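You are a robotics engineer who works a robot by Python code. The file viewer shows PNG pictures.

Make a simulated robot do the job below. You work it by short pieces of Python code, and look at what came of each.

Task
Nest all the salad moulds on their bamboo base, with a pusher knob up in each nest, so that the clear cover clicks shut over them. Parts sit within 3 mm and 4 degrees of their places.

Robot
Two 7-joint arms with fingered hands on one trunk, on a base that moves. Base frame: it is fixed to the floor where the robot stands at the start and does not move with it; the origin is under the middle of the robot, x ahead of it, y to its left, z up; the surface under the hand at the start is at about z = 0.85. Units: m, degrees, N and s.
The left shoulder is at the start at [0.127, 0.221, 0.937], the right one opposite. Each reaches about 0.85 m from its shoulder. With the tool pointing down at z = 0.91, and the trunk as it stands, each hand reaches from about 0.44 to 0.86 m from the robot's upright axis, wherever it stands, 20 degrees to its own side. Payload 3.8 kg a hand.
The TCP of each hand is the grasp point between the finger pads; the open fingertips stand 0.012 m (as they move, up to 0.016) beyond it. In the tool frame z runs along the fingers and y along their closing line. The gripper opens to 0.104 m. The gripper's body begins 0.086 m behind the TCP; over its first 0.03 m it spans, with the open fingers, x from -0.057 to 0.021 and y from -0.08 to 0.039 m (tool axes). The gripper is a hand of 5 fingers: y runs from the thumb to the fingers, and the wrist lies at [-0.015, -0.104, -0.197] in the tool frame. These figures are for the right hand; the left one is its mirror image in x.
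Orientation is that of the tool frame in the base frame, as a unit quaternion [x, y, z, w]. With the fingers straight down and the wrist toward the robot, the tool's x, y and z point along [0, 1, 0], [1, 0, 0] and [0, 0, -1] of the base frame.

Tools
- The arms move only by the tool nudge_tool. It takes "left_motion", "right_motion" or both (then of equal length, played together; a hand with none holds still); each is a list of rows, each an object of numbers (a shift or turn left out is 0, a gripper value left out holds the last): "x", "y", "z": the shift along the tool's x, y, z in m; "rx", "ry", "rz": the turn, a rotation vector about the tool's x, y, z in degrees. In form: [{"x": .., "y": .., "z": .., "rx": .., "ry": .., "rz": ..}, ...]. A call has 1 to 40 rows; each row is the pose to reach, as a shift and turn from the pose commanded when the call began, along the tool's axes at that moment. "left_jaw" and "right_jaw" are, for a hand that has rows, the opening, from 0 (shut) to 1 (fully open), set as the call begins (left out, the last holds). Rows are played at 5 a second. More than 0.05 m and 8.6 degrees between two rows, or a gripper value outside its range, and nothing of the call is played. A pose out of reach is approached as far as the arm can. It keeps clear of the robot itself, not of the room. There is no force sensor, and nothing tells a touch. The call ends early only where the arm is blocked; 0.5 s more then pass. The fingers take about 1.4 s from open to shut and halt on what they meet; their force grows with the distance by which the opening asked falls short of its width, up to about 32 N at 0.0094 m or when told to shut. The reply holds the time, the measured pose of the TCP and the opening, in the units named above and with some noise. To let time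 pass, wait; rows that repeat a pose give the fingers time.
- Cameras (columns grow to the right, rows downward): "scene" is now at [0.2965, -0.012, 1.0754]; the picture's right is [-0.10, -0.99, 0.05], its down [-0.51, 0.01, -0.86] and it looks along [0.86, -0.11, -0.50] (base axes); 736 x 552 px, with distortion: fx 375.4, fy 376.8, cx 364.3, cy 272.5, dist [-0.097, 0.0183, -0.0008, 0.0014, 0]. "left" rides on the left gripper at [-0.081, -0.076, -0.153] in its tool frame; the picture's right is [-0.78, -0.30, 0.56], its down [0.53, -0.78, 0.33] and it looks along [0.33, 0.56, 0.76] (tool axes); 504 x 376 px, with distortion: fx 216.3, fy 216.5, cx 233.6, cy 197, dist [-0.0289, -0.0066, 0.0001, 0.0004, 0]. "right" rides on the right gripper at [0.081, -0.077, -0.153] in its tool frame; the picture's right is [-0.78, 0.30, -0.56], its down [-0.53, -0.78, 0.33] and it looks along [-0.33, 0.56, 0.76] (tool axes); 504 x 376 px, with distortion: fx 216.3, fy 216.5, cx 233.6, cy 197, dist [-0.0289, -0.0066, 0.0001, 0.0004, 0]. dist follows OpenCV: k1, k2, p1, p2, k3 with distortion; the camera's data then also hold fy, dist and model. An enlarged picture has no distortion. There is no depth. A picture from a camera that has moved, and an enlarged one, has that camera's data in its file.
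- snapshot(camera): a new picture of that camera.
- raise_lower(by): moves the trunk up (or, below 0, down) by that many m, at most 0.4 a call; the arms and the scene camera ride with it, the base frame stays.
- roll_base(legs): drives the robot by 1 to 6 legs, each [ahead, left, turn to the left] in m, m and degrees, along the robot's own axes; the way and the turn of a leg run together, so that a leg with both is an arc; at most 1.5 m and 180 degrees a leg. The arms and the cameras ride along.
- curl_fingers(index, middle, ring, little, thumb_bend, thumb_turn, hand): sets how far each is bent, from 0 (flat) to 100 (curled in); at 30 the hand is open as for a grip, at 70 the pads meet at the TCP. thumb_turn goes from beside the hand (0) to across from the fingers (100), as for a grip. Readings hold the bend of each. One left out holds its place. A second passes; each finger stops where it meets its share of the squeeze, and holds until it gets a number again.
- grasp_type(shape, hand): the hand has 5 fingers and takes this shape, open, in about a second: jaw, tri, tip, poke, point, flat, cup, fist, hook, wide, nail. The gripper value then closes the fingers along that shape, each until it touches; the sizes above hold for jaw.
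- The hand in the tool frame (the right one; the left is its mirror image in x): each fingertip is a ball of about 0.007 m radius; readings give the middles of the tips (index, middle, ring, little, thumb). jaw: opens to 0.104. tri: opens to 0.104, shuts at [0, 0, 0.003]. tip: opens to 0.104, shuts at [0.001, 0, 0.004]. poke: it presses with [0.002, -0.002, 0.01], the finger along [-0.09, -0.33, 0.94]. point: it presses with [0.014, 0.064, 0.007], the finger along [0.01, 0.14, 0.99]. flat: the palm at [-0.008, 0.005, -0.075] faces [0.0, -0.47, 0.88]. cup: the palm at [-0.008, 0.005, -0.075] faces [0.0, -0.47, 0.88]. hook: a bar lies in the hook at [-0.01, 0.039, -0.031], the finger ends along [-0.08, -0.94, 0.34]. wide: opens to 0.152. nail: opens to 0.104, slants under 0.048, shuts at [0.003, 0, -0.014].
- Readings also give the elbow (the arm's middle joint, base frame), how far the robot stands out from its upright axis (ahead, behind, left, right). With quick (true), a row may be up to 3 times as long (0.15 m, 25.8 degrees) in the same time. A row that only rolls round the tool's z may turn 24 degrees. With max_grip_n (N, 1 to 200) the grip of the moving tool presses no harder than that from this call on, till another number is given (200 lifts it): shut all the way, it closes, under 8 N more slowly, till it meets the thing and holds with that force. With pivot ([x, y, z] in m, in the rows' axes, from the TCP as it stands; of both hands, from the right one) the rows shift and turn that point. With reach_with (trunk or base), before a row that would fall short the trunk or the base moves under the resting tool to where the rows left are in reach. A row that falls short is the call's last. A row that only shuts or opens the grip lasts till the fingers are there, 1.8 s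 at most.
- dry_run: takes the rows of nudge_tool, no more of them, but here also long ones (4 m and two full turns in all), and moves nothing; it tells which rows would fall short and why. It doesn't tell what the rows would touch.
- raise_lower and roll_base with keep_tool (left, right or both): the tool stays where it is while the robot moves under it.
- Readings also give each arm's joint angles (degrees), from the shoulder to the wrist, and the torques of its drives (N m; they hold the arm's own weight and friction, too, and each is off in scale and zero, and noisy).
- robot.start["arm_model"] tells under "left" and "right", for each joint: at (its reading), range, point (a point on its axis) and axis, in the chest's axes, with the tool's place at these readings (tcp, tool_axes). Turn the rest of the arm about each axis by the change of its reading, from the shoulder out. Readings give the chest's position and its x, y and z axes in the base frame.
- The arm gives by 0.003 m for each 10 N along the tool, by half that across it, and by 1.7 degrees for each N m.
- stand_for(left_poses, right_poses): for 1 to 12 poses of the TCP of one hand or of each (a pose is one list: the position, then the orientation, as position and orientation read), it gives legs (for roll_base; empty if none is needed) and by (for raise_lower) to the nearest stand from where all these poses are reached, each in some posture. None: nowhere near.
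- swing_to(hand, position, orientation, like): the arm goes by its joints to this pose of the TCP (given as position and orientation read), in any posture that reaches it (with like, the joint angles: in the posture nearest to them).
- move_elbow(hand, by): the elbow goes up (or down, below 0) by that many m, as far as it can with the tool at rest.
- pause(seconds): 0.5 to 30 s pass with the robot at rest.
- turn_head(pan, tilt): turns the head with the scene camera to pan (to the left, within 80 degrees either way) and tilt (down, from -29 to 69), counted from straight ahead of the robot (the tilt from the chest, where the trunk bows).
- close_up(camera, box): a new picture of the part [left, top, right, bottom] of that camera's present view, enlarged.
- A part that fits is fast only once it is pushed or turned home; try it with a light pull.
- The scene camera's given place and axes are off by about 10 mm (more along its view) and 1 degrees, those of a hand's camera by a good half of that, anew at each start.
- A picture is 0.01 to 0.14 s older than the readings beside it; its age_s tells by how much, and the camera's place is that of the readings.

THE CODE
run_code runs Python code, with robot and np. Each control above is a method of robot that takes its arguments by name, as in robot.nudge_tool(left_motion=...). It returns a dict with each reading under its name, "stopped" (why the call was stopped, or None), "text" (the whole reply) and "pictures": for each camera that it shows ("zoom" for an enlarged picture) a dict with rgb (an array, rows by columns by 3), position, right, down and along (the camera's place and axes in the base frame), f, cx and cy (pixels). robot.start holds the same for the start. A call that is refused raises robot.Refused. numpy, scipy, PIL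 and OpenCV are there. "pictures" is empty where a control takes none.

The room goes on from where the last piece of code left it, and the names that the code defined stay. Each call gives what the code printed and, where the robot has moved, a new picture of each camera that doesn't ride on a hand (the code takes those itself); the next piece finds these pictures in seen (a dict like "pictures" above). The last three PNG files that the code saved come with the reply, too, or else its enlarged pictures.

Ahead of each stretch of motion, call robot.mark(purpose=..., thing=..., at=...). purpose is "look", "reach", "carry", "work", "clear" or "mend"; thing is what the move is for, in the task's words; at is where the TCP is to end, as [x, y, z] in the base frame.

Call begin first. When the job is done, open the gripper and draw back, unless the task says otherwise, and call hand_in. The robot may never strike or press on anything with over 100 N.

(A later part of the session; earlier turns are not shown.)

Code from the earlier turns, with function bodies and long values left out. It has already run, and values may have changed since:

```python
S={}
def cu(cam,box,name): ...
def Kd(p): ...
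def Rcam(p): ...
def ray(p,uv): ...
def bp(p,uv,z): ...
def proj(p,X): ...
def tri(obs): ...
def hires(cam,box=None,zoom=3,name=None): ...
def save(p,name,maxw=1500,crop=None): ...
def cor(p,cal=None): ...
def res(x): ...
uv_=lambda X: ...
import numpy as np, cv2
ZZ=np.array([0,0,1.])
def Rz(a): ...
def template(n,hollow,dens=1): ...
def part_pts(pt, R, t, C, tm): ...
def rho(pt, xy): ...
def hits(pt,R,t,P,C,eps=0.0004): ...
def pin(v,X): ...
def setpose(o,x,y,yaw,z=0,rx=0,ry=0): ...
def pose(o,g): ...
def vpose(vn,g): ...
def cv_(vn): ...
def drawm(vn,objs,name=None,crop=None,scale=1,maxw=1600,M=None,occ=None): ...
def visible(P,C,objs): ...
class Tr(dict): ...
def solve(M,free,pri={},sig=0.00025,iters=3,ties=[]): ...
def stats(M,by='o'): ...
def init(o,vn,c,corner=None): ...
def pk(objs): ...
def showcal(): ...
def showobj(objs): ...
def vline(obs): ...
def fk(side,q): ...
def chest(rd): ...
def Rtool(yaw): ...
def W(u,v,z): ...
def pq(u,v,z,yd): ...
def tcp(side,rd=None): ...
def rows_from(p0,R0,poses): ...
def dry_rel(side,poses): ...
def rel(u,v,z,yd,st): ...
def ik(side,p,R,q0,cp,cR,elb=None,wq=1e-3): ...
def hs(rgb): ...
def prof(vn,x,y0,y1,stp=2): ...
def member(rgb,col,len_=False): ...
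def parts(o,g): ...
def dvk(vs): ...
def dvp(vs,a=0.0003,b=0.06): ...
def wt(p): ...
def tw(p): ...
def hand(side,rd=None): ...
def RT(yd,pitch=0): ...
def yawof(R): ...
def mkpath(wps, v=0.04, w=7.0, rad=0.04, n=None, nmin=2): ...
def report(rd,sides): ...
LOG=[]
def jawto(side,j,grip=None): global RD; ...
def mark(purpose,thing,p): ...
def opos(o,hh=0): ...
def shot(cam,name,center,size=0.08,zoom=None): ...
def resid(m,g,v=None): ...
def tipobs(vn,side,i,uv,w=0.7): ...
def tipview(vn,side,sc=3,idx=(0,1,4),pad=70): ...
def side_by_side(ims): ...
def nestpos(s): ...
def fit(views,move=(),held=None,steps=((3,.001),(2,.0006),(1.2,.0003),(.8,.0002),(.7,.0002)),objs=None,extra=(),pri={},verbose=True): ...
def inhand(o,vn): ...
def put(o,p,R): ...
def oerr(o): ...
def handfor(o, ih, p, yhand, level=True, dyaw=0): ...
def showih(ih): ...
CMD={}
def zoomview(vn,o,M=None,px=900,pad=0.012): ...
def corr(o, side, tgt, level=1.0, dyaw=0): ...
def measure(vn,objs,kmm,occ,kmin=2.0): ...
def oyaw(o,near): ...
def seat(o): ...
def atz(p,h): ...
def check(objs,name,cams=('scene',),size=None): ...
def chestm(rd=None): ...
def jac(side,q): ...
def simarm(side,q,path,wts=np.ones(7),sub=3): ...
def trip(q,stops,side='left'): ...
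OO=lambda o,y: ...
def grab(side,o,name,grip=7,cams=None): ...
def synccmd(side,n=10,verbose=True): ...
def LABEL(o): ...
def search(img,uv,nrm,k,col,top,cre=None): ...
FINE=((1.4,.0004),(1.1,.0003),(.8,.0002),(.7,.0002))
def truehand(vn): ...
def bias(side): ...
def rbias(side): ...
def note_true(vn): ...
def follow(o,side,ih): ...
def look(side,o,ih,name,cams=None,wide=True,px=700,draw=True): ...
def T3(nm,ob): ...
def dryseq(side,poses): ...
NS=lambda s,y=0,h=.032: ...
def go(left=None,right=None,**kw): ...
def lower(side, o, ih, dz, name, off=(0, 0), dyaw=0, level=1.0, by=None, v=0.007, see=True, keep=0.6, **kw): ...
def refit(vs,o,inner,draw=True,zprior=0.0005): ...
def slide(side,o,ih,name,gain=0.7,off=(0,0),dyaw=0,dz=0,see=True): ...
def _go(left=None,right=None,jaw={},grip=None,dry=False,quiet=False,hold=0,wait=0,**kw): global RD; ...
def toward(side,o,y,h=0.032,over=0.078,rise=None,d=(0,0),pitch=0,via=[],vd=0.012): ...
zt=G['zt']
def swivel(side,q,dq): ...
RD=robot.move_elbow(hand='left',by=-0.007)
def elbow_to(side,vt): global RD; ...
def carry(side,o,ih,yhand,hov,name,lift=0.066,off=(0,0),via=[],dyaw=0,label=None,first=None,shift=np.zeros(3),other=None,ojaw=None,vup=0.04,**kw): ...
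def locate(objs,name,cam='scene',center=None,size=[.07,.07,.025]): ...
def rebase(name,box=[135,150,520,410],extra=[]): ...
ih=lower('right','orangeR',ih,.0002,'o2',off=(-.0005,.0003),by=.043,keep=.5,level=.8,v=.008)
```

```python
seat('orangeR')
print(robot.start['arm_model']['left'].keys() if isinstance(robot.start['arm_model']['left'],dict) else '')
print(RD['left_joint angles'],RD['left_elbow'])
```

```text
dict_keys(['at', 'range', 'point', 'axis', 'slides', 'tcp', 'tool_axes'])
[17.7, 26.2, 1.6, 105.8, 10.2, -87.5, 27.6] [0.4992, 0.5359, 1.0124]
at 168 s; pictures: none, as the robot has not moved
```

```python
print(robot.start['arm_model']['left']['range'])
showobj(['redR','blueH'])
for y in (20,30,40,50):
  for pit in (0,):
    wps=toward('left','redR',y,h=.035,over=.08,d=(.002,0),pitch=pit)
    q=simarm('left',RD['left_joint angles'],mkpath([CMD['left']]+wps));E=np.array([a[1] for a in q])
    print(y,pit,np.round(q[-1][0],1),np.round(q[-1][1],3),'max v',E[:,1].max().round(3))
    for y2 in (10,20,30):
        pg=wps[-1];w2=[(atz(pg[0],.12),pg[1]),(nestpos('R')+ZZ*.10,RT(y2,pit)),(nestpos('R')+ZZ*.035,RT(y2,pit))]
        q2=simarm('left',q[-1][0],mkpath([pg[:2]]+w2));E=np.array([a[1] for a in q2]);Q=np.array([a[0] for a in q2])
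        print('    ',y2,np.round(q2[-1][0],1),np.round(q2[-1][1],3),'max v',E[:,1].max().round(3),'maxJ4',Q[:,3].max().round(1),'J6',Q[:,5].min().round(1))
```

```text
[[-66.0, 170.0], [-23.0, 147.0], [-147.0, 147.0], [2.0, 144.0], [-164.0, 164.0], [-115.0, 115.0], [-172.0, 172.0]]
redR [0.7081 0.4602 0.8517] [0.4802 0.6947] 22.33
blueH [0.7087 0.4595 0.8517] [0.4809 0.6943] 13.39
20 0 [-24.7  21.3  19.1 132.5  14.9 -74.3  22. ] [0.06  0.672 1.005] max v 0.693
     10 [-18.4  24.9  -2.8 138.5   4.6 -81.   30.5] [0.091 0.678 0.998] max v 0.692 maxJ4 144.6 J6 -92.9
     20 [-16.3  23.3  -6.8 138.2  -3.6 -86.1  40.1] [0.099 0.669 0.992] max v 0.69 maxJ4 144.5 J6 -97.1
     30 [-13.6  21.5 -10.5 137.1 -10.9 -92.1  48.7] [0.11  0.658 0.986] max v 0.688 maxJ4 144.0 J6 -101.7
30 0 [-23.   20.2  15.8 133.    6.2 -78.5  32.6] [0.067 0.665 1.   ] max v 0.688
     10 [-18.4  24.7  -2.8 138.5   4.6 -81.   30.4] [0.091 0.677 0.998] max v 0.684 maxJ4 144.6 J6 -94.5
     20 [-16.3  23.2  -6.7 138.2  -3.7 -86.1  40. ] [0.099 0.668 0.992] max v 0.682 maxJ4 144.5 J6 -98.0
     30 [-13.6  21.4 -10.5 137.1 -11.  -92.   48.6] [0.11  0.658 0.986] max v 0.68 maxJ4 143.7 J6 -102.7
40 0 [-20.6  19.3  12.4 132.7  -1.6 -83.8  42.3] [0.077 0.659 0.994] max v 0.684
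     10 [-18.4  24.6  -2.8 138.5   4.5 -81.   30.2] [0.091 0.677 0.998] max v 0.682 maxJ4 144.6 J6 -98.9
     20 [-16.3  23.1  -6.7 138.2  -3.7 -86.1  39.9] [0.099 0.668 0.992] max v 0.674 maxJ4 144.4 J6 -99.9
     30 [-13.6  21.3 -10.4 137.1 -11.  -92.   48.5] [0.11  0.657 0.986] max v 0.672 maxJ4 143.5 J6 -103.6
50 0 [-17.6  18.3   9.2 131.7  -8.4 -89.8  51. ] [0.09  0.652 0.988] max v 0.683
     10 [-18.4  24.6  -2.8 138.5   4.5 -81.   30.2] [0.091 0.677 0.998] max v 0.682 maxJ4 144.6 J6 -104.2
     20 [-16.3  23.1  -6.7 138.2  -3.8 -86.1  39.9] [0.099 0.668 0.992] max v 0.67 maxJ4 144.2 J6 -104.5
     30 [-13.6  21.3 -10.4 137.1 -11.  -92.   48.5] [0.11  0.657 0.986] max v 0.663 maxJ4 143.2 J6 -105.5
at 168 s; pictures: none, as the robot has not moved
```

```python
def go2(left,right,dl=0,dr=0,jaw={},wait=2,dry=False,rad=.018,grip=None,**kw):
    global RD
    D={'left':left,'right':right};dd={'left':dl,'right':dr}
    N=max(len(mkpath([CMD[s]]+D[s],rad=rad,**kw))+dd[s] for s in D)
    paths={s:[CMD[s]]*dd[s]+mkpath([CMD[s]]+D[s],rad=rad,n=N-dd[s],**kw) for s in D}
    E=np.array([a[1] for a in simarm('left',RD['left_joint angles'],paths['left'],sub=2)]);near=(E[:,0]<.39)&(E[:,2]<1.10)
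    e0=uv_(np.array(RD['left_elbow']))[1]
    if near.any() and E[near,1].max()>max(.685,e0+.004): raise RuntimeError(f'left elbow would go to {E[near,1].max():.3f}')
    def pts(s,p,R):
        m=1 if s=='right' else -1
        return np.array([p+R@np.array([m*a[0],a[1],a[2]]) for a in ([0,0,0],[0,.06,-.02],[0,-.06,-.02],[-.02,0,-.09],[-.015,-.104,-.197],[.081,-.077,-.153])])
    dm=[np.linalg.norm(pts('left',*a)[:,None]-pts('right',*b)[None],axis=2).min() for a,b in zip(paths['left'],paths['right'])]
    print('rows',N,'min hand distance',np.round(dm,2))
    args={s+'_motion':rows_from(*CMD[s],[CMD[s]]*wait+paths[s]) for s in D}
    r=robot.dry_run(**args);bad='fall short' in r['text']
    if bad or dry:
        print([l for l in r['text'].split('\n') if 'fingertips' not in l])
        if not dry: raise RuntimeError('not in reach')
    if dry: return paths
    for s,j in jaw.items(): args[s+'_jaw']=float(j)
    if grip: args['max_grip_n']=grip
    RD=robot.nudge_tool(**args);LOG.append(RD['text'])
    for s,wp in D.items(): CMD[s]=(np.array(wp[-1][0]),wp[-1][1])
    report(RD,D)
    if RD['stopped']: raise RuntimeError(RD['stopped'])
wl=toward('left','redR',40,h=.035,over=.08,d=(.002,0));wr=toward('right','yellowH',0,rise=.092,pitch=3)
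_=go2(wl,wr,dl=9,dry=True)
q=simarm('right',RD['right_joint angles'],mkpath([CMD['right']]+wr));print(np.round(q[-1][0],1),np.round(q[-1][1],3))
```

```text
rows 20 min hand distance [0.1  0.09 0.09 0.09 0.1  0.13 0.16 0.19 0.19 0.19 0.2  0.21 0.25 0.28 0.31 0.32 0.33 0.33 0.33 0.33]
['every row is in reach']
[  66.5   34.7  -84.3   85.7 -147.2   57.2 -114.9] [ 0.379 -0.033  1.147]
at 168 s; pictures: scene
```

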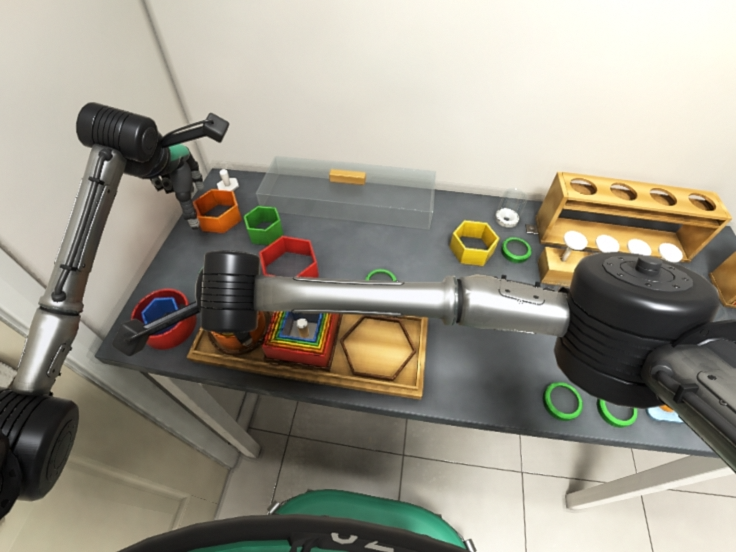

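```python
mark('reach',LABEL('redR'),wl[-1][0])
go2(wl,wr,dl=8,jaw={'left':1.0,'right':.87})
shot('left','r_l',opos('redR',.02),[.09,.09,.03]);save(S['r_l']['rgb'] if 'rgb' in S['r_l'] else S['r_l']['img'],'a',900)
M,vs=check(['orangeR','yellowR','greenR','blueR'],'cR4')
```

```text
rows 20 min hand distance [0.1  0.09 0.09 0.09 0.1  0.13 0.16 0.19 0.19 0.18 0.19 0.21 0.25 0.29 0.31 0.32 0.33 0.33 0.33 0.33]
t 173.2 stopped: None
left uv [0.4812 0.6963 0.8874] h 35.7 yaw 40.00 tilt [ 0.2  -0.17] w 0.1028 elbow [0.075 0.657 0.993] q [-21.1, 18.9, 12.6, 133.1, -1.6, -83.2, 42.1]
right uv [0.7144 0.2151 0.8831] h 31.4 yaw 0.33 tilt [ 3.02 -0.22] w 0.089 elbow [ 0.383 -0.031  1.149] q [66.6, 35.0, -84.6, 86.5, -147.2, 57.6, -114.7]
  cR4s {'blueR': (83, 0.05), 'orangeR': (100, 0.04), 'yellowR': (70, 0.02), 'greenR': (75, 0.04), 'base': (261, 0.04)} dv [ 0.09  0.22 -0.09] [0.03 0.01 0.  ]
orangeR: du -1.36 dv -0.12 dz 0.00 yaw 0.00 tilt 0.00 0.00
yellowR: du -0.98 dv 0.50 dz 0.00 yaw 0.00 tilt 0.00 0.00
greenR: du -0.27 dv -0.19 dz 0.00 yaw 0.00 tilt 0.00 0.00
blueR: du 0.94 dv 0.09 dz 0.00 yaw 0.00 tilt 0.00 0.00
at 173 s; pictures: scene, a.png
```

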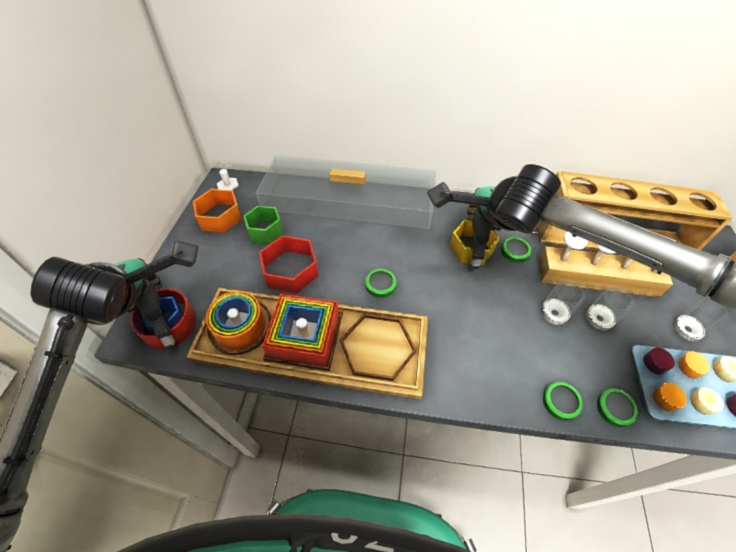

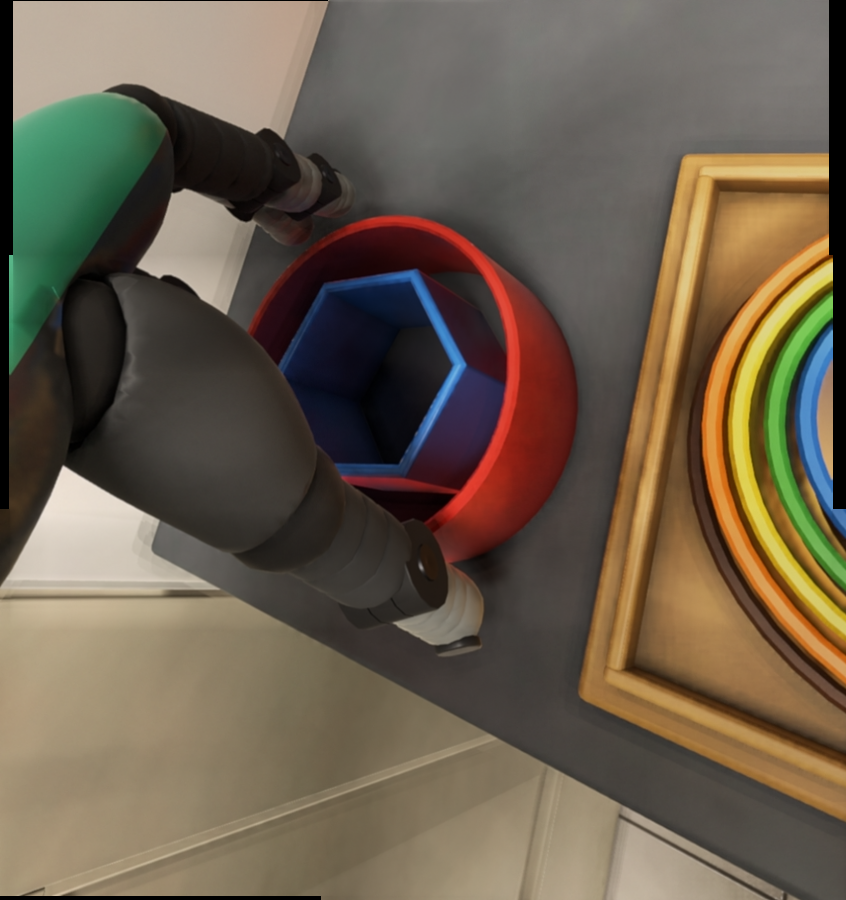

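```python
ih=grab('left','redR','r0',grip=7);note_true('r0l')
```

```text
t 174.3 stopped: None
left uv [0.4812 0.6962 0.8874] h 35.7 yaw 40.00 tilt [ 0.2  -0.17] w 0.0932 elbow [0.075 0.657 0.993] q [-21.1, 18.9, 12.6, 133.1, -1.6, -83.2, 42.1]
  tips [[-0.0078, 0.0555, 0.0036], [0.009, 0.0478, 0.0034], [0.0004, -0.0552, 0.0033]] [32.0, 39.0, 95.0, 96.0, 33.0, 97.0]
  r0l {'redR': (66, 0.03), 'base': (98, 0.03)} dv [-0.26  0.63  0.81] [-0.09 -0.04 -0.03]
  r0s {'redR': (104, 0.03), 'base': (114, 0.04)} dv [-0.24  0.21  0.32] [0.02 0.02 0.03]
  sd {'x': 0.24, 'y': 0.17, 'z': 0.36, 'rx': 0.17, 'ry': 0.19}
  in hand mm [ 0.81 -3.69 35.38] tilt [-0.26 -0.01]
redR [0.7066 0.4597 0.8518] [0.4789 0.6937] 22.33
redR: du -10.72 dv 123.25 dz -16.30 yaw 0.00 tilt 0.01 -0.03
  true-cmd [-0.17 -0.74 -0.88] [-0.18 -0.23 -0.15] bias [-0.48 -0.48 -1.15]
at 174 s; pictures: scene, a.png
```

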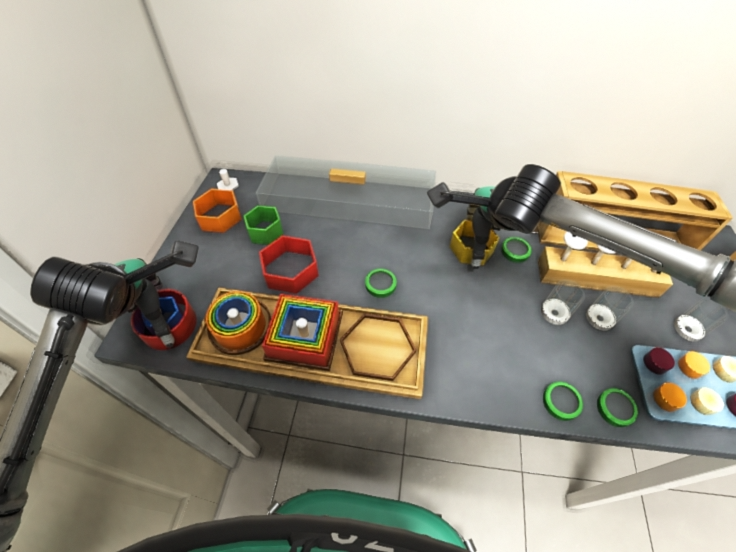

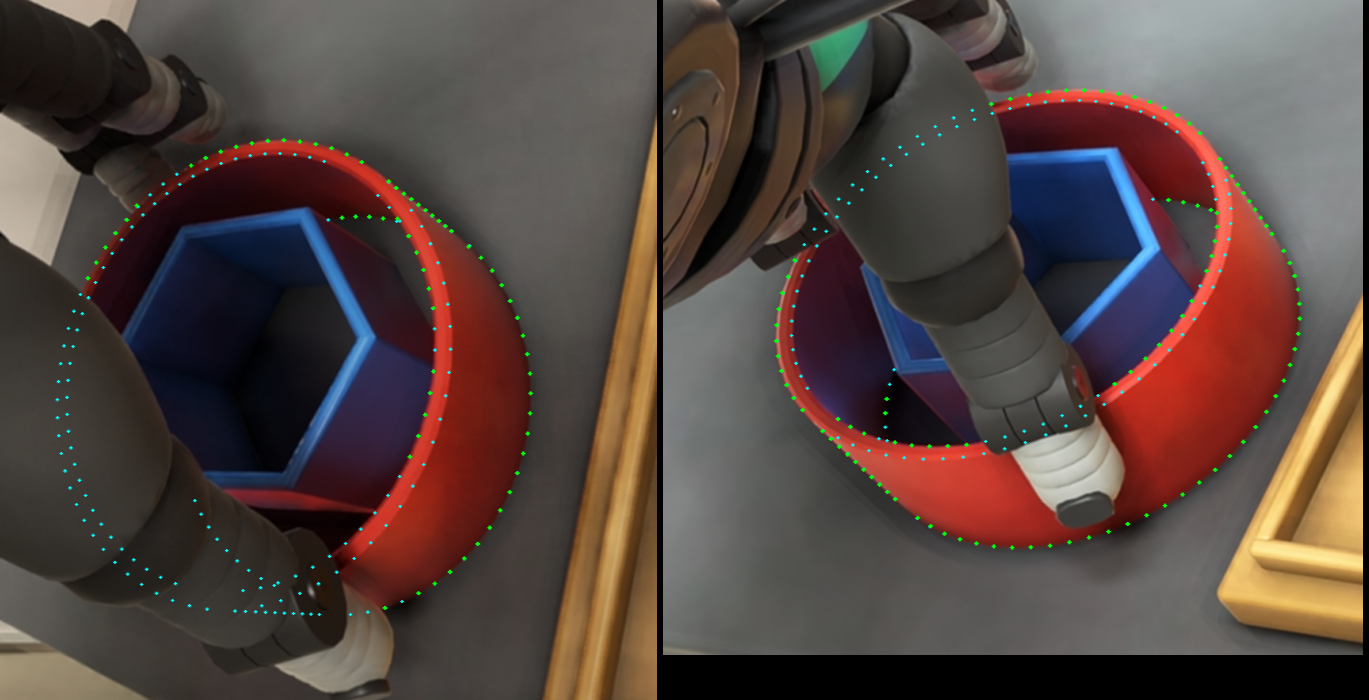

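```python
ih=grab('left','redR','r0',grip=9);note_true('r0l')
```

```text
t 175.1 stopped: None
left uv [0.4812 0.6962 0.8874] h 35.7 yaw 40.00 tilt [ 0.2  -0.17] w 0.0909 elbow [0.075 0.657 0.993] q [-21.1, 18.9, 12.6, 133.1, -1.5, -83.2, 42.1]
  tips [[-0.0074, 0.0509, 0.0046], [0.0089, 0.0466, 0.0046], [-0.0009, -0.0513, 0.0035]] [35.0, 39.0, 97.0, 98.0, 34.0, 98.0]
  r0l {'redR': (65, 0.04), 'base': (104, 0.03)} dv [-0.28  0.62  0.77] [-0.08 -0.04 -0.04]
  r0s {'redR': (104, 0.04), 'base': (114, 0.05)} dv [-0.16  0.21  0.33] [0.01 0.02 0.04]
  sd {'x': 0.24, 'y': 0.18, 'z': 0.35, 'rx': 0.17, 'ry': 0.18}
  in hand mm [ 0.33 -1.33 35.49] tilt [-0.26 -0.02]
redR [0.7089 0.4599 0.8517] [0.481  0.6948] 22.33
redR: du -8.63 dv 124.36 dz -16.38 yaw 0.00 tilt 0.01 -0.01
  true-cmd [-0.19 -0.78 -0.86] [-0.19 -0.23 -0.16] bias [-0.32 -0.59 -1.02]
at 175 s; pictures: scene, a.png
```

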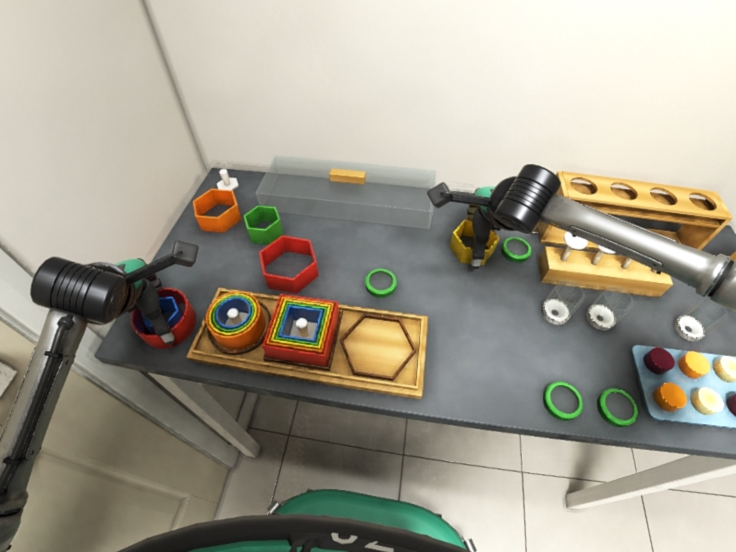

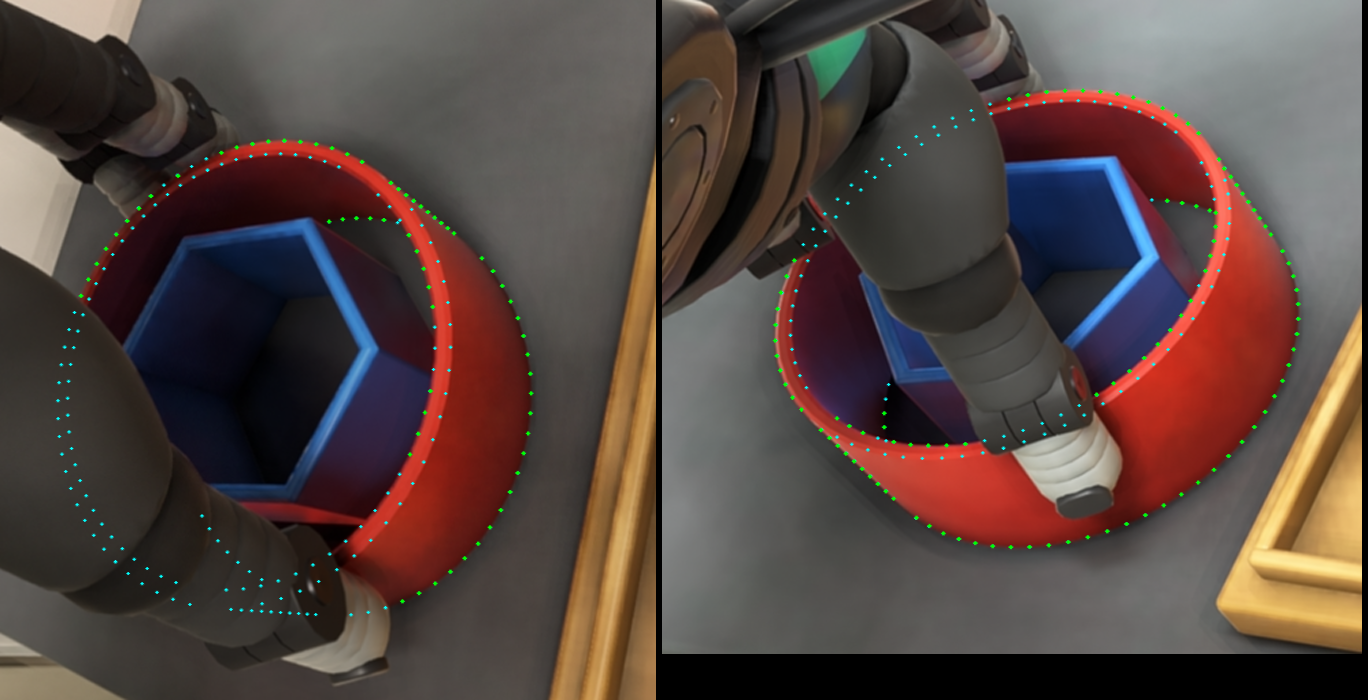

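```python
ih=carry('left','redR',ih,RT(30),.047,'r1',lift=.072,off=(-.0007,0),vup=.02)
print(RD['left_fingertips'],RD['left_bend'])
```

```text
t 178.0 stopped: None
left uv [0.4904 0.571  0.9509] h 99.2 yaw 30.04 tilt [0.25 0.03] w 0.087 elbow [0.134 0.653 0.98 ] q [-8.5, 20.4, -9.2, 142.0, -9.1, -101.0, 44.8]
  rows 12 meas-cmd mm [-0.11 -0.54 -0.7 ] deg [ 0.17 -0.21 -0.13] tq [4.62, 1.93, 2.21, 6.38, -0.53, 0.73, 0.08]
pred redR: du -0.70 dv 0.00 dz 47.00 yaw 0.00 tilt 0.00 -0.00
  r1l {'redR': (102, 0.08), 'base': (146, 0.09)} dv [ 0.11 -0.34  1.64] [ 0.03  0.05 -0.05]
  r1s {'redR': (121, 0.06), 'base': (208, 0.06)} dv [0.1  0.24 0.26] [ 0.03 -0.   -0.  ]
  sd {'x': 0.22, 'y': 0.12, 'z': 0.31, 'rx': 0.13, 'ry': 0.13}
  in hand mm [ 0.14 -2.66 34.99] tilt [0.13 0.56]
  true-cmd [ 0.06 -0.48 -1.56] [ 0.06 -0.12 -0.25] bias [-0.09 -0.45 -1.23]
SEEN redR: du -1.35 dv -0.62 dz 46.96 yaw 0.00 tilt 0.25 0.47
[[-0.0085, 0.048, 0.0048], [0.0093, 0.0458, 0.004], [0.025, -0.0035, -0.0656], [0.0371, -0.0059, -0.0702], [-0.0006, -0.0516, 0.0031]] [37.0, 40.0, 100.0, 100.0, 36.0, 98.0]
at 178 s; pictures: scene, a.png
```

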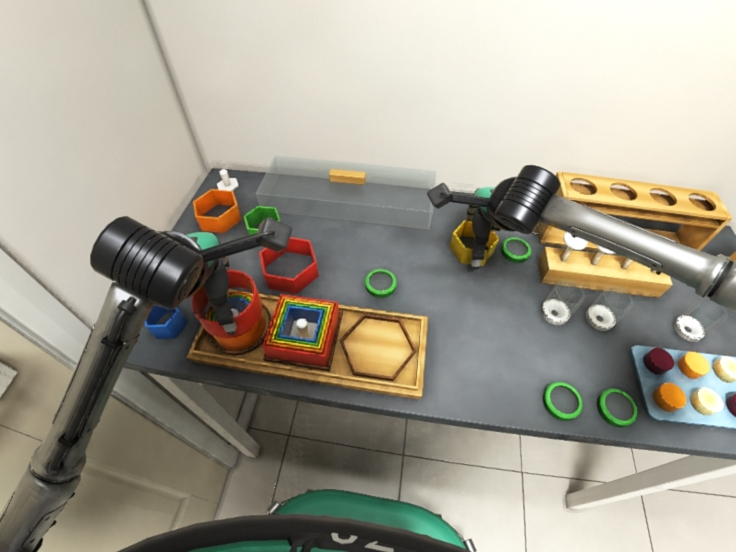

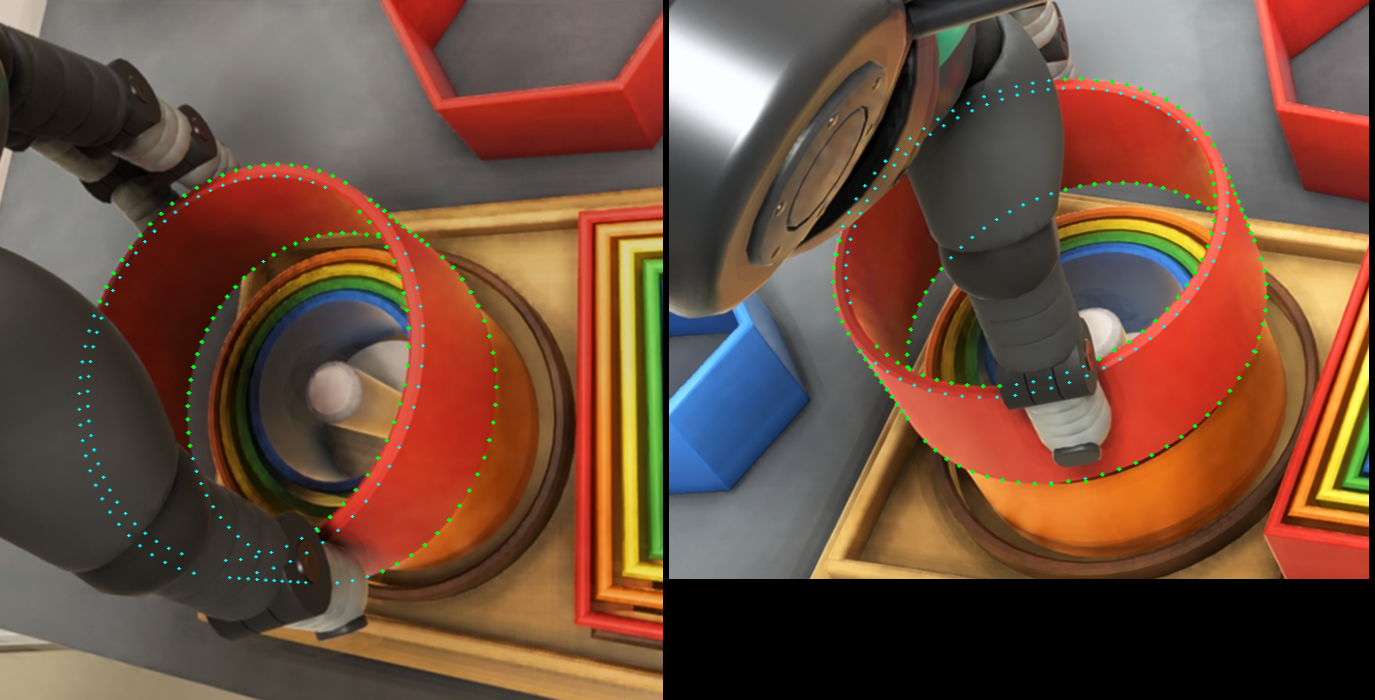

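```python
mark('carry',LABEL('redR'),CMD['left'][0]-ZZ*.047)
ih=lower('left','redR',ih,.010,'r2',off=(-.0006,0),by=.042,keep=.6,level=.8,v=.008)
```

```text
t 180.1 stopped: None
left uv [0.4908 0.5713 0.9114] h 59.7 yaw 30.04 tilt [0.25 0.03] w 0.0886 elbow [0.112 0.655 0.99 ] q [-13.1, 20.6, -9.7, 138.1, -10.8, -93.2, 47.2]
  rows 8 meas-cmd mm [-0.36 -0.62 -3.13] deg [-0.21 -0.   -0.13] tq [4.11, 2.08, 2.06, 6.67, -0.64, 0.74, 0.08]
pred redR: du -0.74 dv -0.09 dz 10.21 yaw 0.00 tilt 0.13 0.26
  r2l {'redR': (73, 0.05), 'base': (118, 0.08)} dv [-0.41 -1.25 -0.14] [ 0.06  0.02 -0.03]
  r2s {'redR': (89, 0.07), 'base': (158, 0.08)} dv [0.04 0.1  0.08] [ 0.02  0.01 -0.01]
  sd {'x': 0.25, 'y': 0.14, 'z': 0.35, 'rx': 0.19, 'ry': 0.2}
  in hand mm [ 0.35 -2.34 35.63] tilt [-0.2  0. ]
  true-cmd [ 0.03  0.13 -3.06] [-0.33  0.05 -0.23] bias [ 0.15 -0.44 -1.49]
SEEN redR: du -0.50 dv 0.69 dz 7.75 yaw 0.00 tilt -0.09 -0.08
at 180 s; pictures: scene, a.png
```

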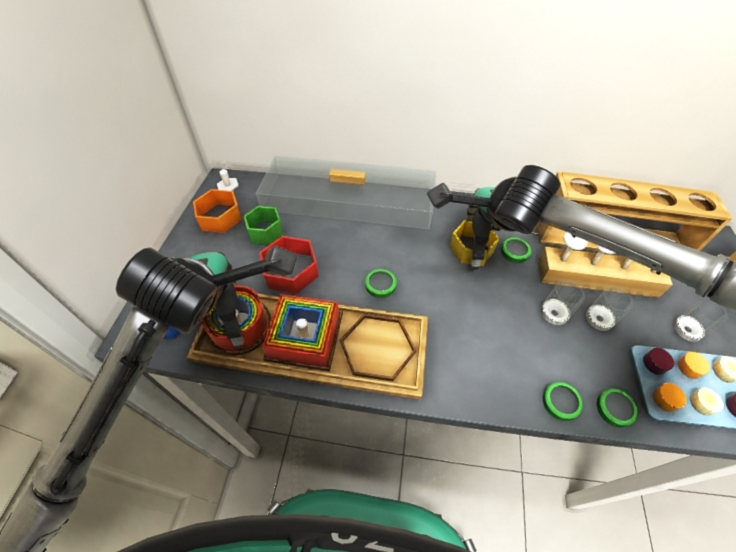

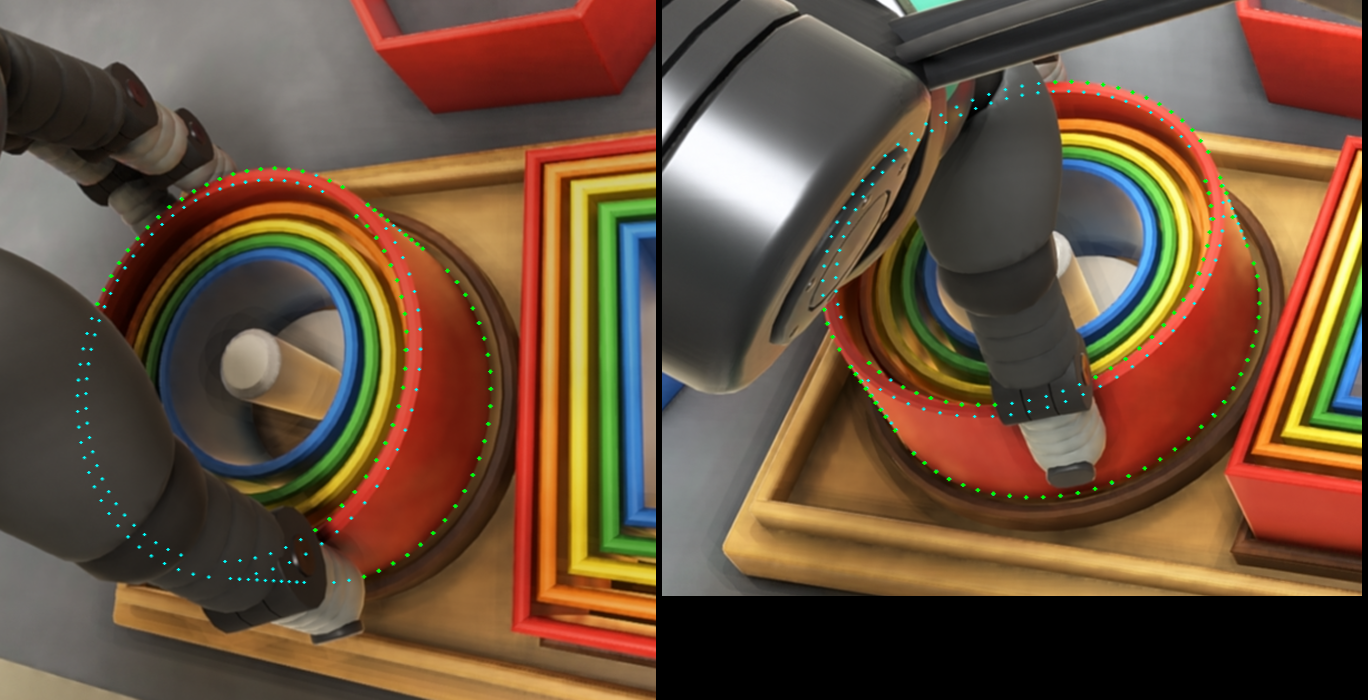

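```python
ih=lower('left','redR',ih,.0002,'r3',off=(-.0001,0.0001),by=.0078,keep=.75,level=0,v=.003)
M=refit(['r3l','r3s'],'redR',['orangeR','yellowR'],zprior=.003)
```

```text
t 181.2 stopped: None
left uv [0.4919 0.5713 0.906 ] h 54.3 yaw 30.04 tilt [0.25 0.03] w 0.0872 elbow [0.109 0.656 0.984] q [-13.4, 20.5, -10.0, 137.2, -11.2, -92.1, 47.6]
  rows 4 meas-cmd mm [ 0.34 -0.16 -0.59] deg [-0.21 -0.   -0.13] tq [4.03, 1.71, 2.11, 6.83, -0.62, 0.74, 0.07]
pred redR: du 0.07 dv -0.24 dz 1.37 yaw 0.00 tilt -0.21 -0.23
  r3l {'redR': (49, 0.08), 'base': (86, 0.1)} dv [ 0.08 -0.2  -0.34] [ 0.02  0.05 -0.09]
  r3s {'redR': (60, 0.08), 'base': (146, 0.08)} dv [0.15 0.14 0.01] [0.02 0.   0.01]
  sd {'x': 0.6, 'y': 0.34, 'z': 0.69, 'rx': 0.28, 'ry': 0.29}
  in hand mm [-0.08 -3.11 34.96] tilt [0.46 0.79]
  true-cmd [ 0.58 -0.23 -1.76] [-0.35  0.12 -0.24] bias [ 0.11 -0.49 -1.58]
SEEN redR: du -0.07 dv -0.89 dz 1.79 yaw 0.00 tilt 0.33 0.90
  r3l {'orangeR': (38, 0.07), 'yellowR': (44, 0.03), 'redR': (54, 0.13), 'base': (87, 0.1)} dv [ 0.11 -0.22 -0.35] [ 0.02  0.04 -0.07]
  r3s {'orangeR': (34, 0.05), 'yellowR': (43, 0.02), 'redR': (61, 0.12), 'base': (146, 0.08)} dv [ 0.16  0.15 -0.02] [0.02 0.   0.01]
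  sd {'x': 0.39, 'y': 0.23, 'z': 0.52, 'rx': 0.21, 'ry': 0.2}
orangeR: du -0.81 dv -0.05 dz 0.00 yaw 0.00 tilt 0.00 0.00
yellowR: du -0.99 dv 0.48 dz 0.00 yaw 0.00 tilt 0.00 0.00
redR: du 0.50 dv 0.05 dz 0.91 yaw 0.00 tilt 0.14 0.29
at 181 s; pictures: scene, a.png
```

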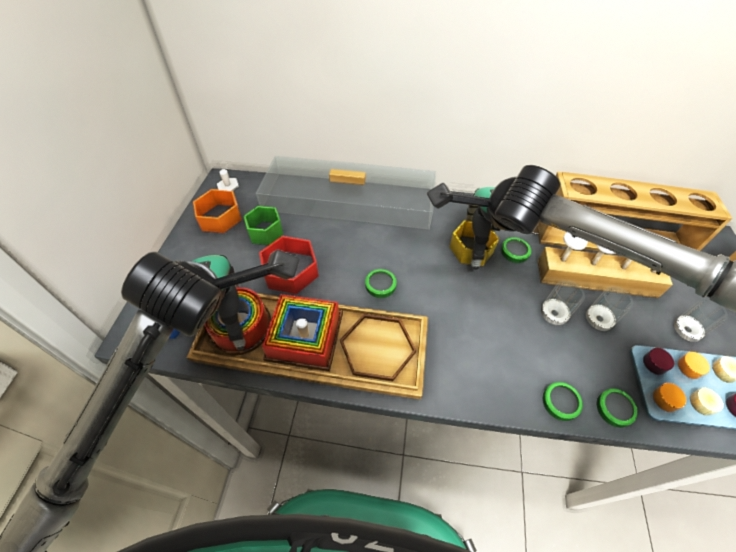

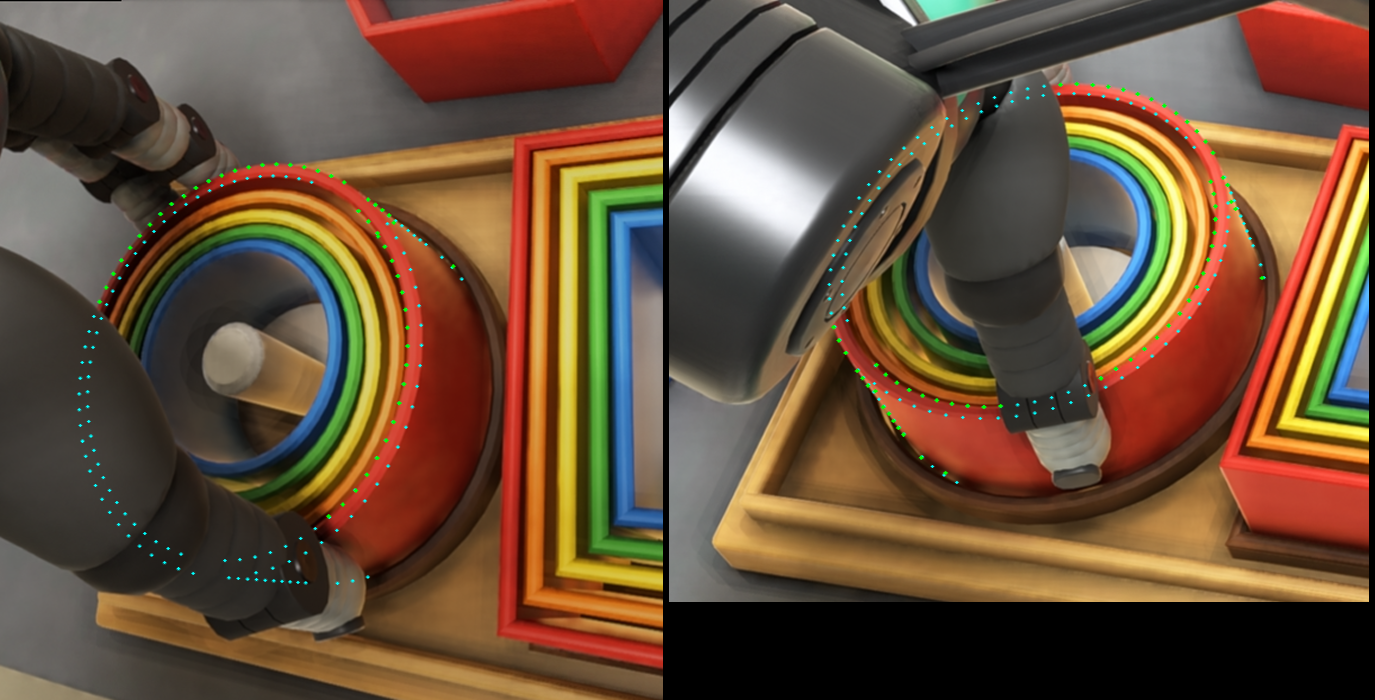

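```python
seat('redR')
M=locate(['pushH'],'pH0',size=[.04,.04,.025]);save(zoomview('pH0','pushH',M,700),'a',900)
for y in (5,15,25):
    wps=toward('left','pushH',y,h=.031,over=.085,rise=.092,pitch=5)
    q=simarm('left',RD['left_joint angles'],mkpath([CMD['left']]+wps));E=np.array([a[1] for a in q])
    print(y,np.round(q[-1][0],1),np.round(q[-1][1],3),'max v',E[:,1].max().round(3),E[E[:,0]<.39,1].max().round(3))
    for y2 in (y-2.6,y-62.6):
        pg=wps[-1];w2=[(atz(pg[0],.105),pg[1]),(nestpos('H')+ZZ*.085,RT(y2,5)),(nestpos('H')+ZZ*.031,RT(y2,5))]
        q2=simarm('left',q[-1][0],mkpath([pg[:2]]+w2));E=np.array([a[1] for a in q2]);Q=np.array([a[0] for a in q2])
        print('    ',y2,np.round(q2[-1][0],1),np.round(q2[-1][1],3),'max v',E[:,1].max().round(3),'maxJ4',Q[:,3].max().round(1),'J6',Q[:,5].min().round(1),'J2',Q[:,1].min().round(1))
```

```text
pH0 {'pushH': (95, 0.12)} dv [-0.   -0.06 -0.11] [ 0.    0.01 -0.01]
pushH [1.037  0.3622 0.8517] [0.8216 0.7291] 2.21
5 [ 50.1  22.8  -7.9  42.4  25.7 -48.8  -7.2] [0.379 0.662 1.096] max v 0.683 0.683
     2.4 [  0.7  13.3 -45.  127.2 -23.4 -88.3  46. ] [0.17  0.603 0.968] max v 0.676 maxJ4 131.8 J6 -95.7 J2 11.2
     -57.6 [  4.3  25.  -28.8 125.2  35.9 -71.7 -15.7] [0.194 0.666 0.987] max v 0.688 maxJ4 128.7 J6 -79.9 J2 23.1
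15 [ 48.7  21.2  -8.2  45.5  14.3 -50.3   9.2] [0.377 0.655 1.089] max v 0.673 0.673
     12.4 [  2.3  10.1 -47.4 124.4 -29.9 -94.4  54.1] [0.177 0.586 0.966] max v 0.665 maxJ4 129.3 J6 -101.1 J2 8.0
     -47.6 [  2.   24.3 -30.5 127.8  25.6 -70.9  -4.4] [0.182 0.662 0.985] max v 0.679 maxJ4 131.6 J6 -80.0 J2 21.5
25 [ 48.9  19.3  -8.8  45.9   3.6 -52.8  24. ] [0.38  0.645 1.087] max v 0.664 0.664
     22.4 [   3.9    6.6  -49.1  121.   -35.1 -100.5   61.4] [0.184 0.567 0.965] max v 0.653 maxJ4 126.0 J6 -106.8 J2 4.7
     -37.6 [  0.3  23.  -32.8 129.6  14.7 -71.8   6.8] [0.174 0.655 0.981] max v 0.666 maxJ4 133.6 J6 -81.7 J2 19.5
at 181 s; pictures: a.png
```

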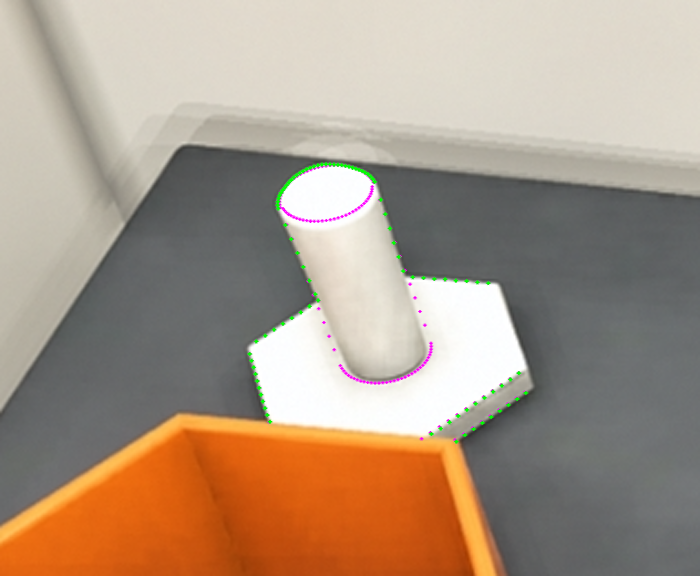

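```python
p0,R0=CMD['left']
pm=W(.60,.623,zt+.095)
mark('clear',LABEL('redR'),pm)
go(left=[(p0-ZZ*.0006,R0),(atz(p0,.094),R0,.014),(pm,RT(24,2))],jaw={'left':.98},wait=2,rad=[.0003,.018])
M,vs=check(['redR','orangeR','yellowR','greenR','blueR'],'cR5')
shot('left','pH1',opos('pushH',.02),[.04,.04,.025])
M=fit(['pH0','pH1'],move=['pushH'],steps=((3,.001),(2,.0006))+FINE);showobj(['pushH']);save(side_by_side([zoomview('pH1','pushH',M,600),zoomview('cR5s','redR',M,600)]),'a',1400)
```

```text
t 184.7 stopped: None
left uv [0.6011 0.6223 0.9457] h 94.0 yaw 23.96 tilt [1.77 1.02] w 0.102 elbow [0.211 0.668 0.99 ] q [7.1, 22.9, -3.5, 121.0, 2.4, -90.4, 34.6]
  rows 9 meas-cmd mm [ 1.12 -0.72 -0.99] deg [ 0.21  0.06 -0.04] tq [8.3, 3.96, 2.9, 6.4, -0.54, 0.85, 0.09]
  cR5s {'blueR': (82, 0.05), 'orangeR': (62, 0.03), 'yellowR': (72, 0.01), 'greenR': (75, 0.04), 'redR': (89, 0.13), 'base': (174, 0.08)} dv [-0.03  0.26  0.11] [ 0.04  0.   -0.01]
redR: du 0.63 dv 0.02 dz 0.00 yaw 0.00 tilt 0.00 0.00
orangeR: du -0.82 dv 0.04 dz 0.00 yaw 0.00 tilt 0.00 0.00
yellowR: du -0.98 dv 0.53 dz 0.00 yaw 0.00 tilt 0.00 0.00
greenR: du -0.27 dv -0.14 dz 0.00 yaw 0.00 tilt 0.00 0.00
blueR: du 0.93 dv 0.13 dz 0.00 yaw 0.00 tilt 0.00 0.00
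  pH0 {'pushH': (95, 0.12)} dv [ 0.03 -0.09 -0.09] [-0.    0.01 -0.01]
  pH1 {'pushH': (113, 0.08)} dv [-0.31 -0.04  0.13] [ 0.02 -0.05  0.02]
pushH [1.037  0.3622 0.8517] [0.8216 0.7291] 2.24
at 185 s; pictures: scene, a.png
```

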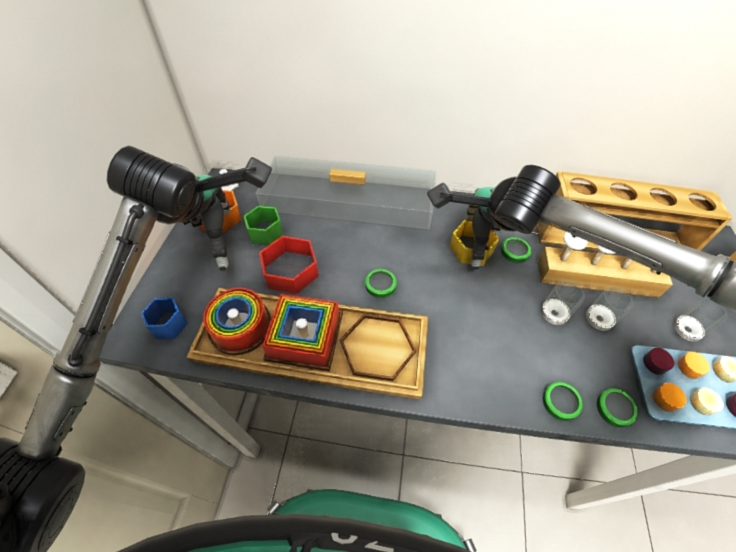

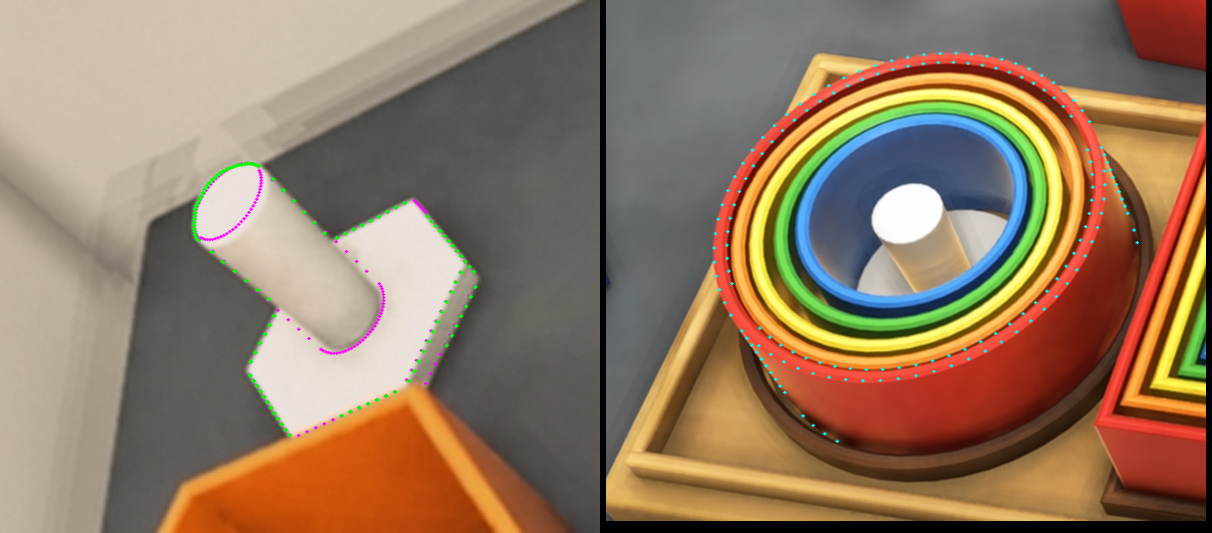

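```python
wps=toward('left','pushH',10,h=.031,over=.075,pitch=5)
mark('reach',LABEL('pushH'),wps[-1][0])
go(left=wps,jaw={'left':.27},wait=0,rad=.018)
shot('left','p_l',opos('pushH',.02),[.06,.06,.03]);M=fit(['p_l'],move=['pushH'],steps=((3,.001),(2,.0006))+FINE);showobj(['pushH']);showih(inhand('pushH','p_l'));print(RD['left_fingertips'])
save(S['p_l']['rgb'] if 'rgb' in S['p_l'] else S['p_l']['img'],'a',900)
```

```text
t 187.8 stopped: None
left uv [0.8222 0.7307 0.8839] h 32.2 yaw 10.23 tilt [5.05 0.89] w 0.0263 elbow [0.379 0.657 1.094] q [49.7, 21.9, -7.6, 43.3, 20.0, -49.0, 0.6]
  rows 13 meas-cmd mm [ 0.71  1.14 -0.37] deg [-0.21 -0.2   0.03] tq [16.69, 3.57, 1.91, 7.07, -0.09, 1.03, 0.01]
  p_l {'pushH': (78, 0.12)} dv [0.04 0.01 0.22] [0.   0.01 0.  ]
pushH [1.037  0.3621 0.8517] [0.8216 0.729 ] 2.26
  in hand mm [-0.54 -3.88 31.81] tilt [0.02 5.  ]
[[-0.0075, 0.0205, 0.0042], [0.0094, 0.021, 0.0035], [0.0248, -0.0072, -0.0552], [0.036, -0.0078, -0.0622], [0.0001, -0.0221, 0.0023]]
at 188 s; pictures: scene, a.png
```

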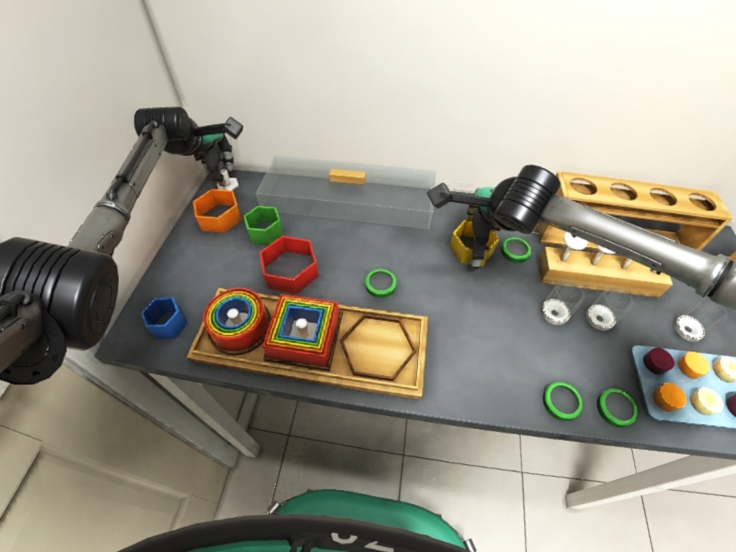

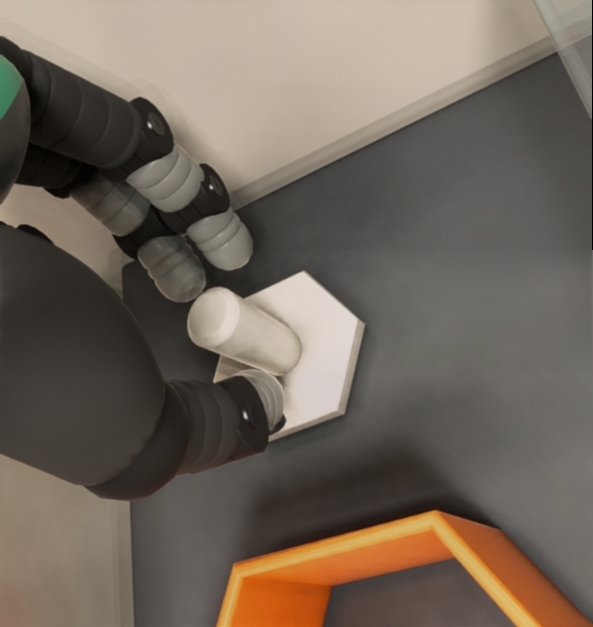

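```python
ih=grab('left','pushH','p0',grip=6);note_true('p0l')
```

```text
t 189.3 stopped: None
left uv [0.8222 0.7306 0.8839] h 32.2 yaw 10.23 tilt [5.05 0.89] w 0.0074 elbow [0.379 0.657 1.094] q [49.7, 21.9, -7.6, 43.3, 19.9, -49.0, 0.6]
  tips [[-0.0084, 0.0104, 0.0038], [0.0096, 0.01, 0.0039], [-0.0003, -0.0121, 0.0031]] [67.0, 68.0, 98.0, 99.0, 67.0, 100.0]
  p0l {'pushH': (42, 0.04)} dv [ 0.25 -0.    0.18] [-0.01  0.01 -0.  ]
  p0s {'pushH': (64, 0.06)} dv [-0.14 -0.08  0.02] [-0.    0.01 -0.01]
  sd {'x': 0.41, 'y': 0.24, 'z': 0.4, 'rx': 0.55, 'ry': 0.54, 'yaw': 0.89}
  in hand mm [ 0.48 -2.15 31.14] tilt [-1.43  4.68]
pushH [1.0387 0.3626 0.8525] [0.823  0.7301] -0.83
pushH: du 333.67 dv 372.55 dz -15.62 yaw -0.76 tilt -0.06 -1.50
  true-cmd [ 1.03 -0.13 -0.6 ] [-0.16 -0.06  0.01] bias [ 0.22 -0.37 -1.45]
at 189 s; pictures: scene, a.png
```

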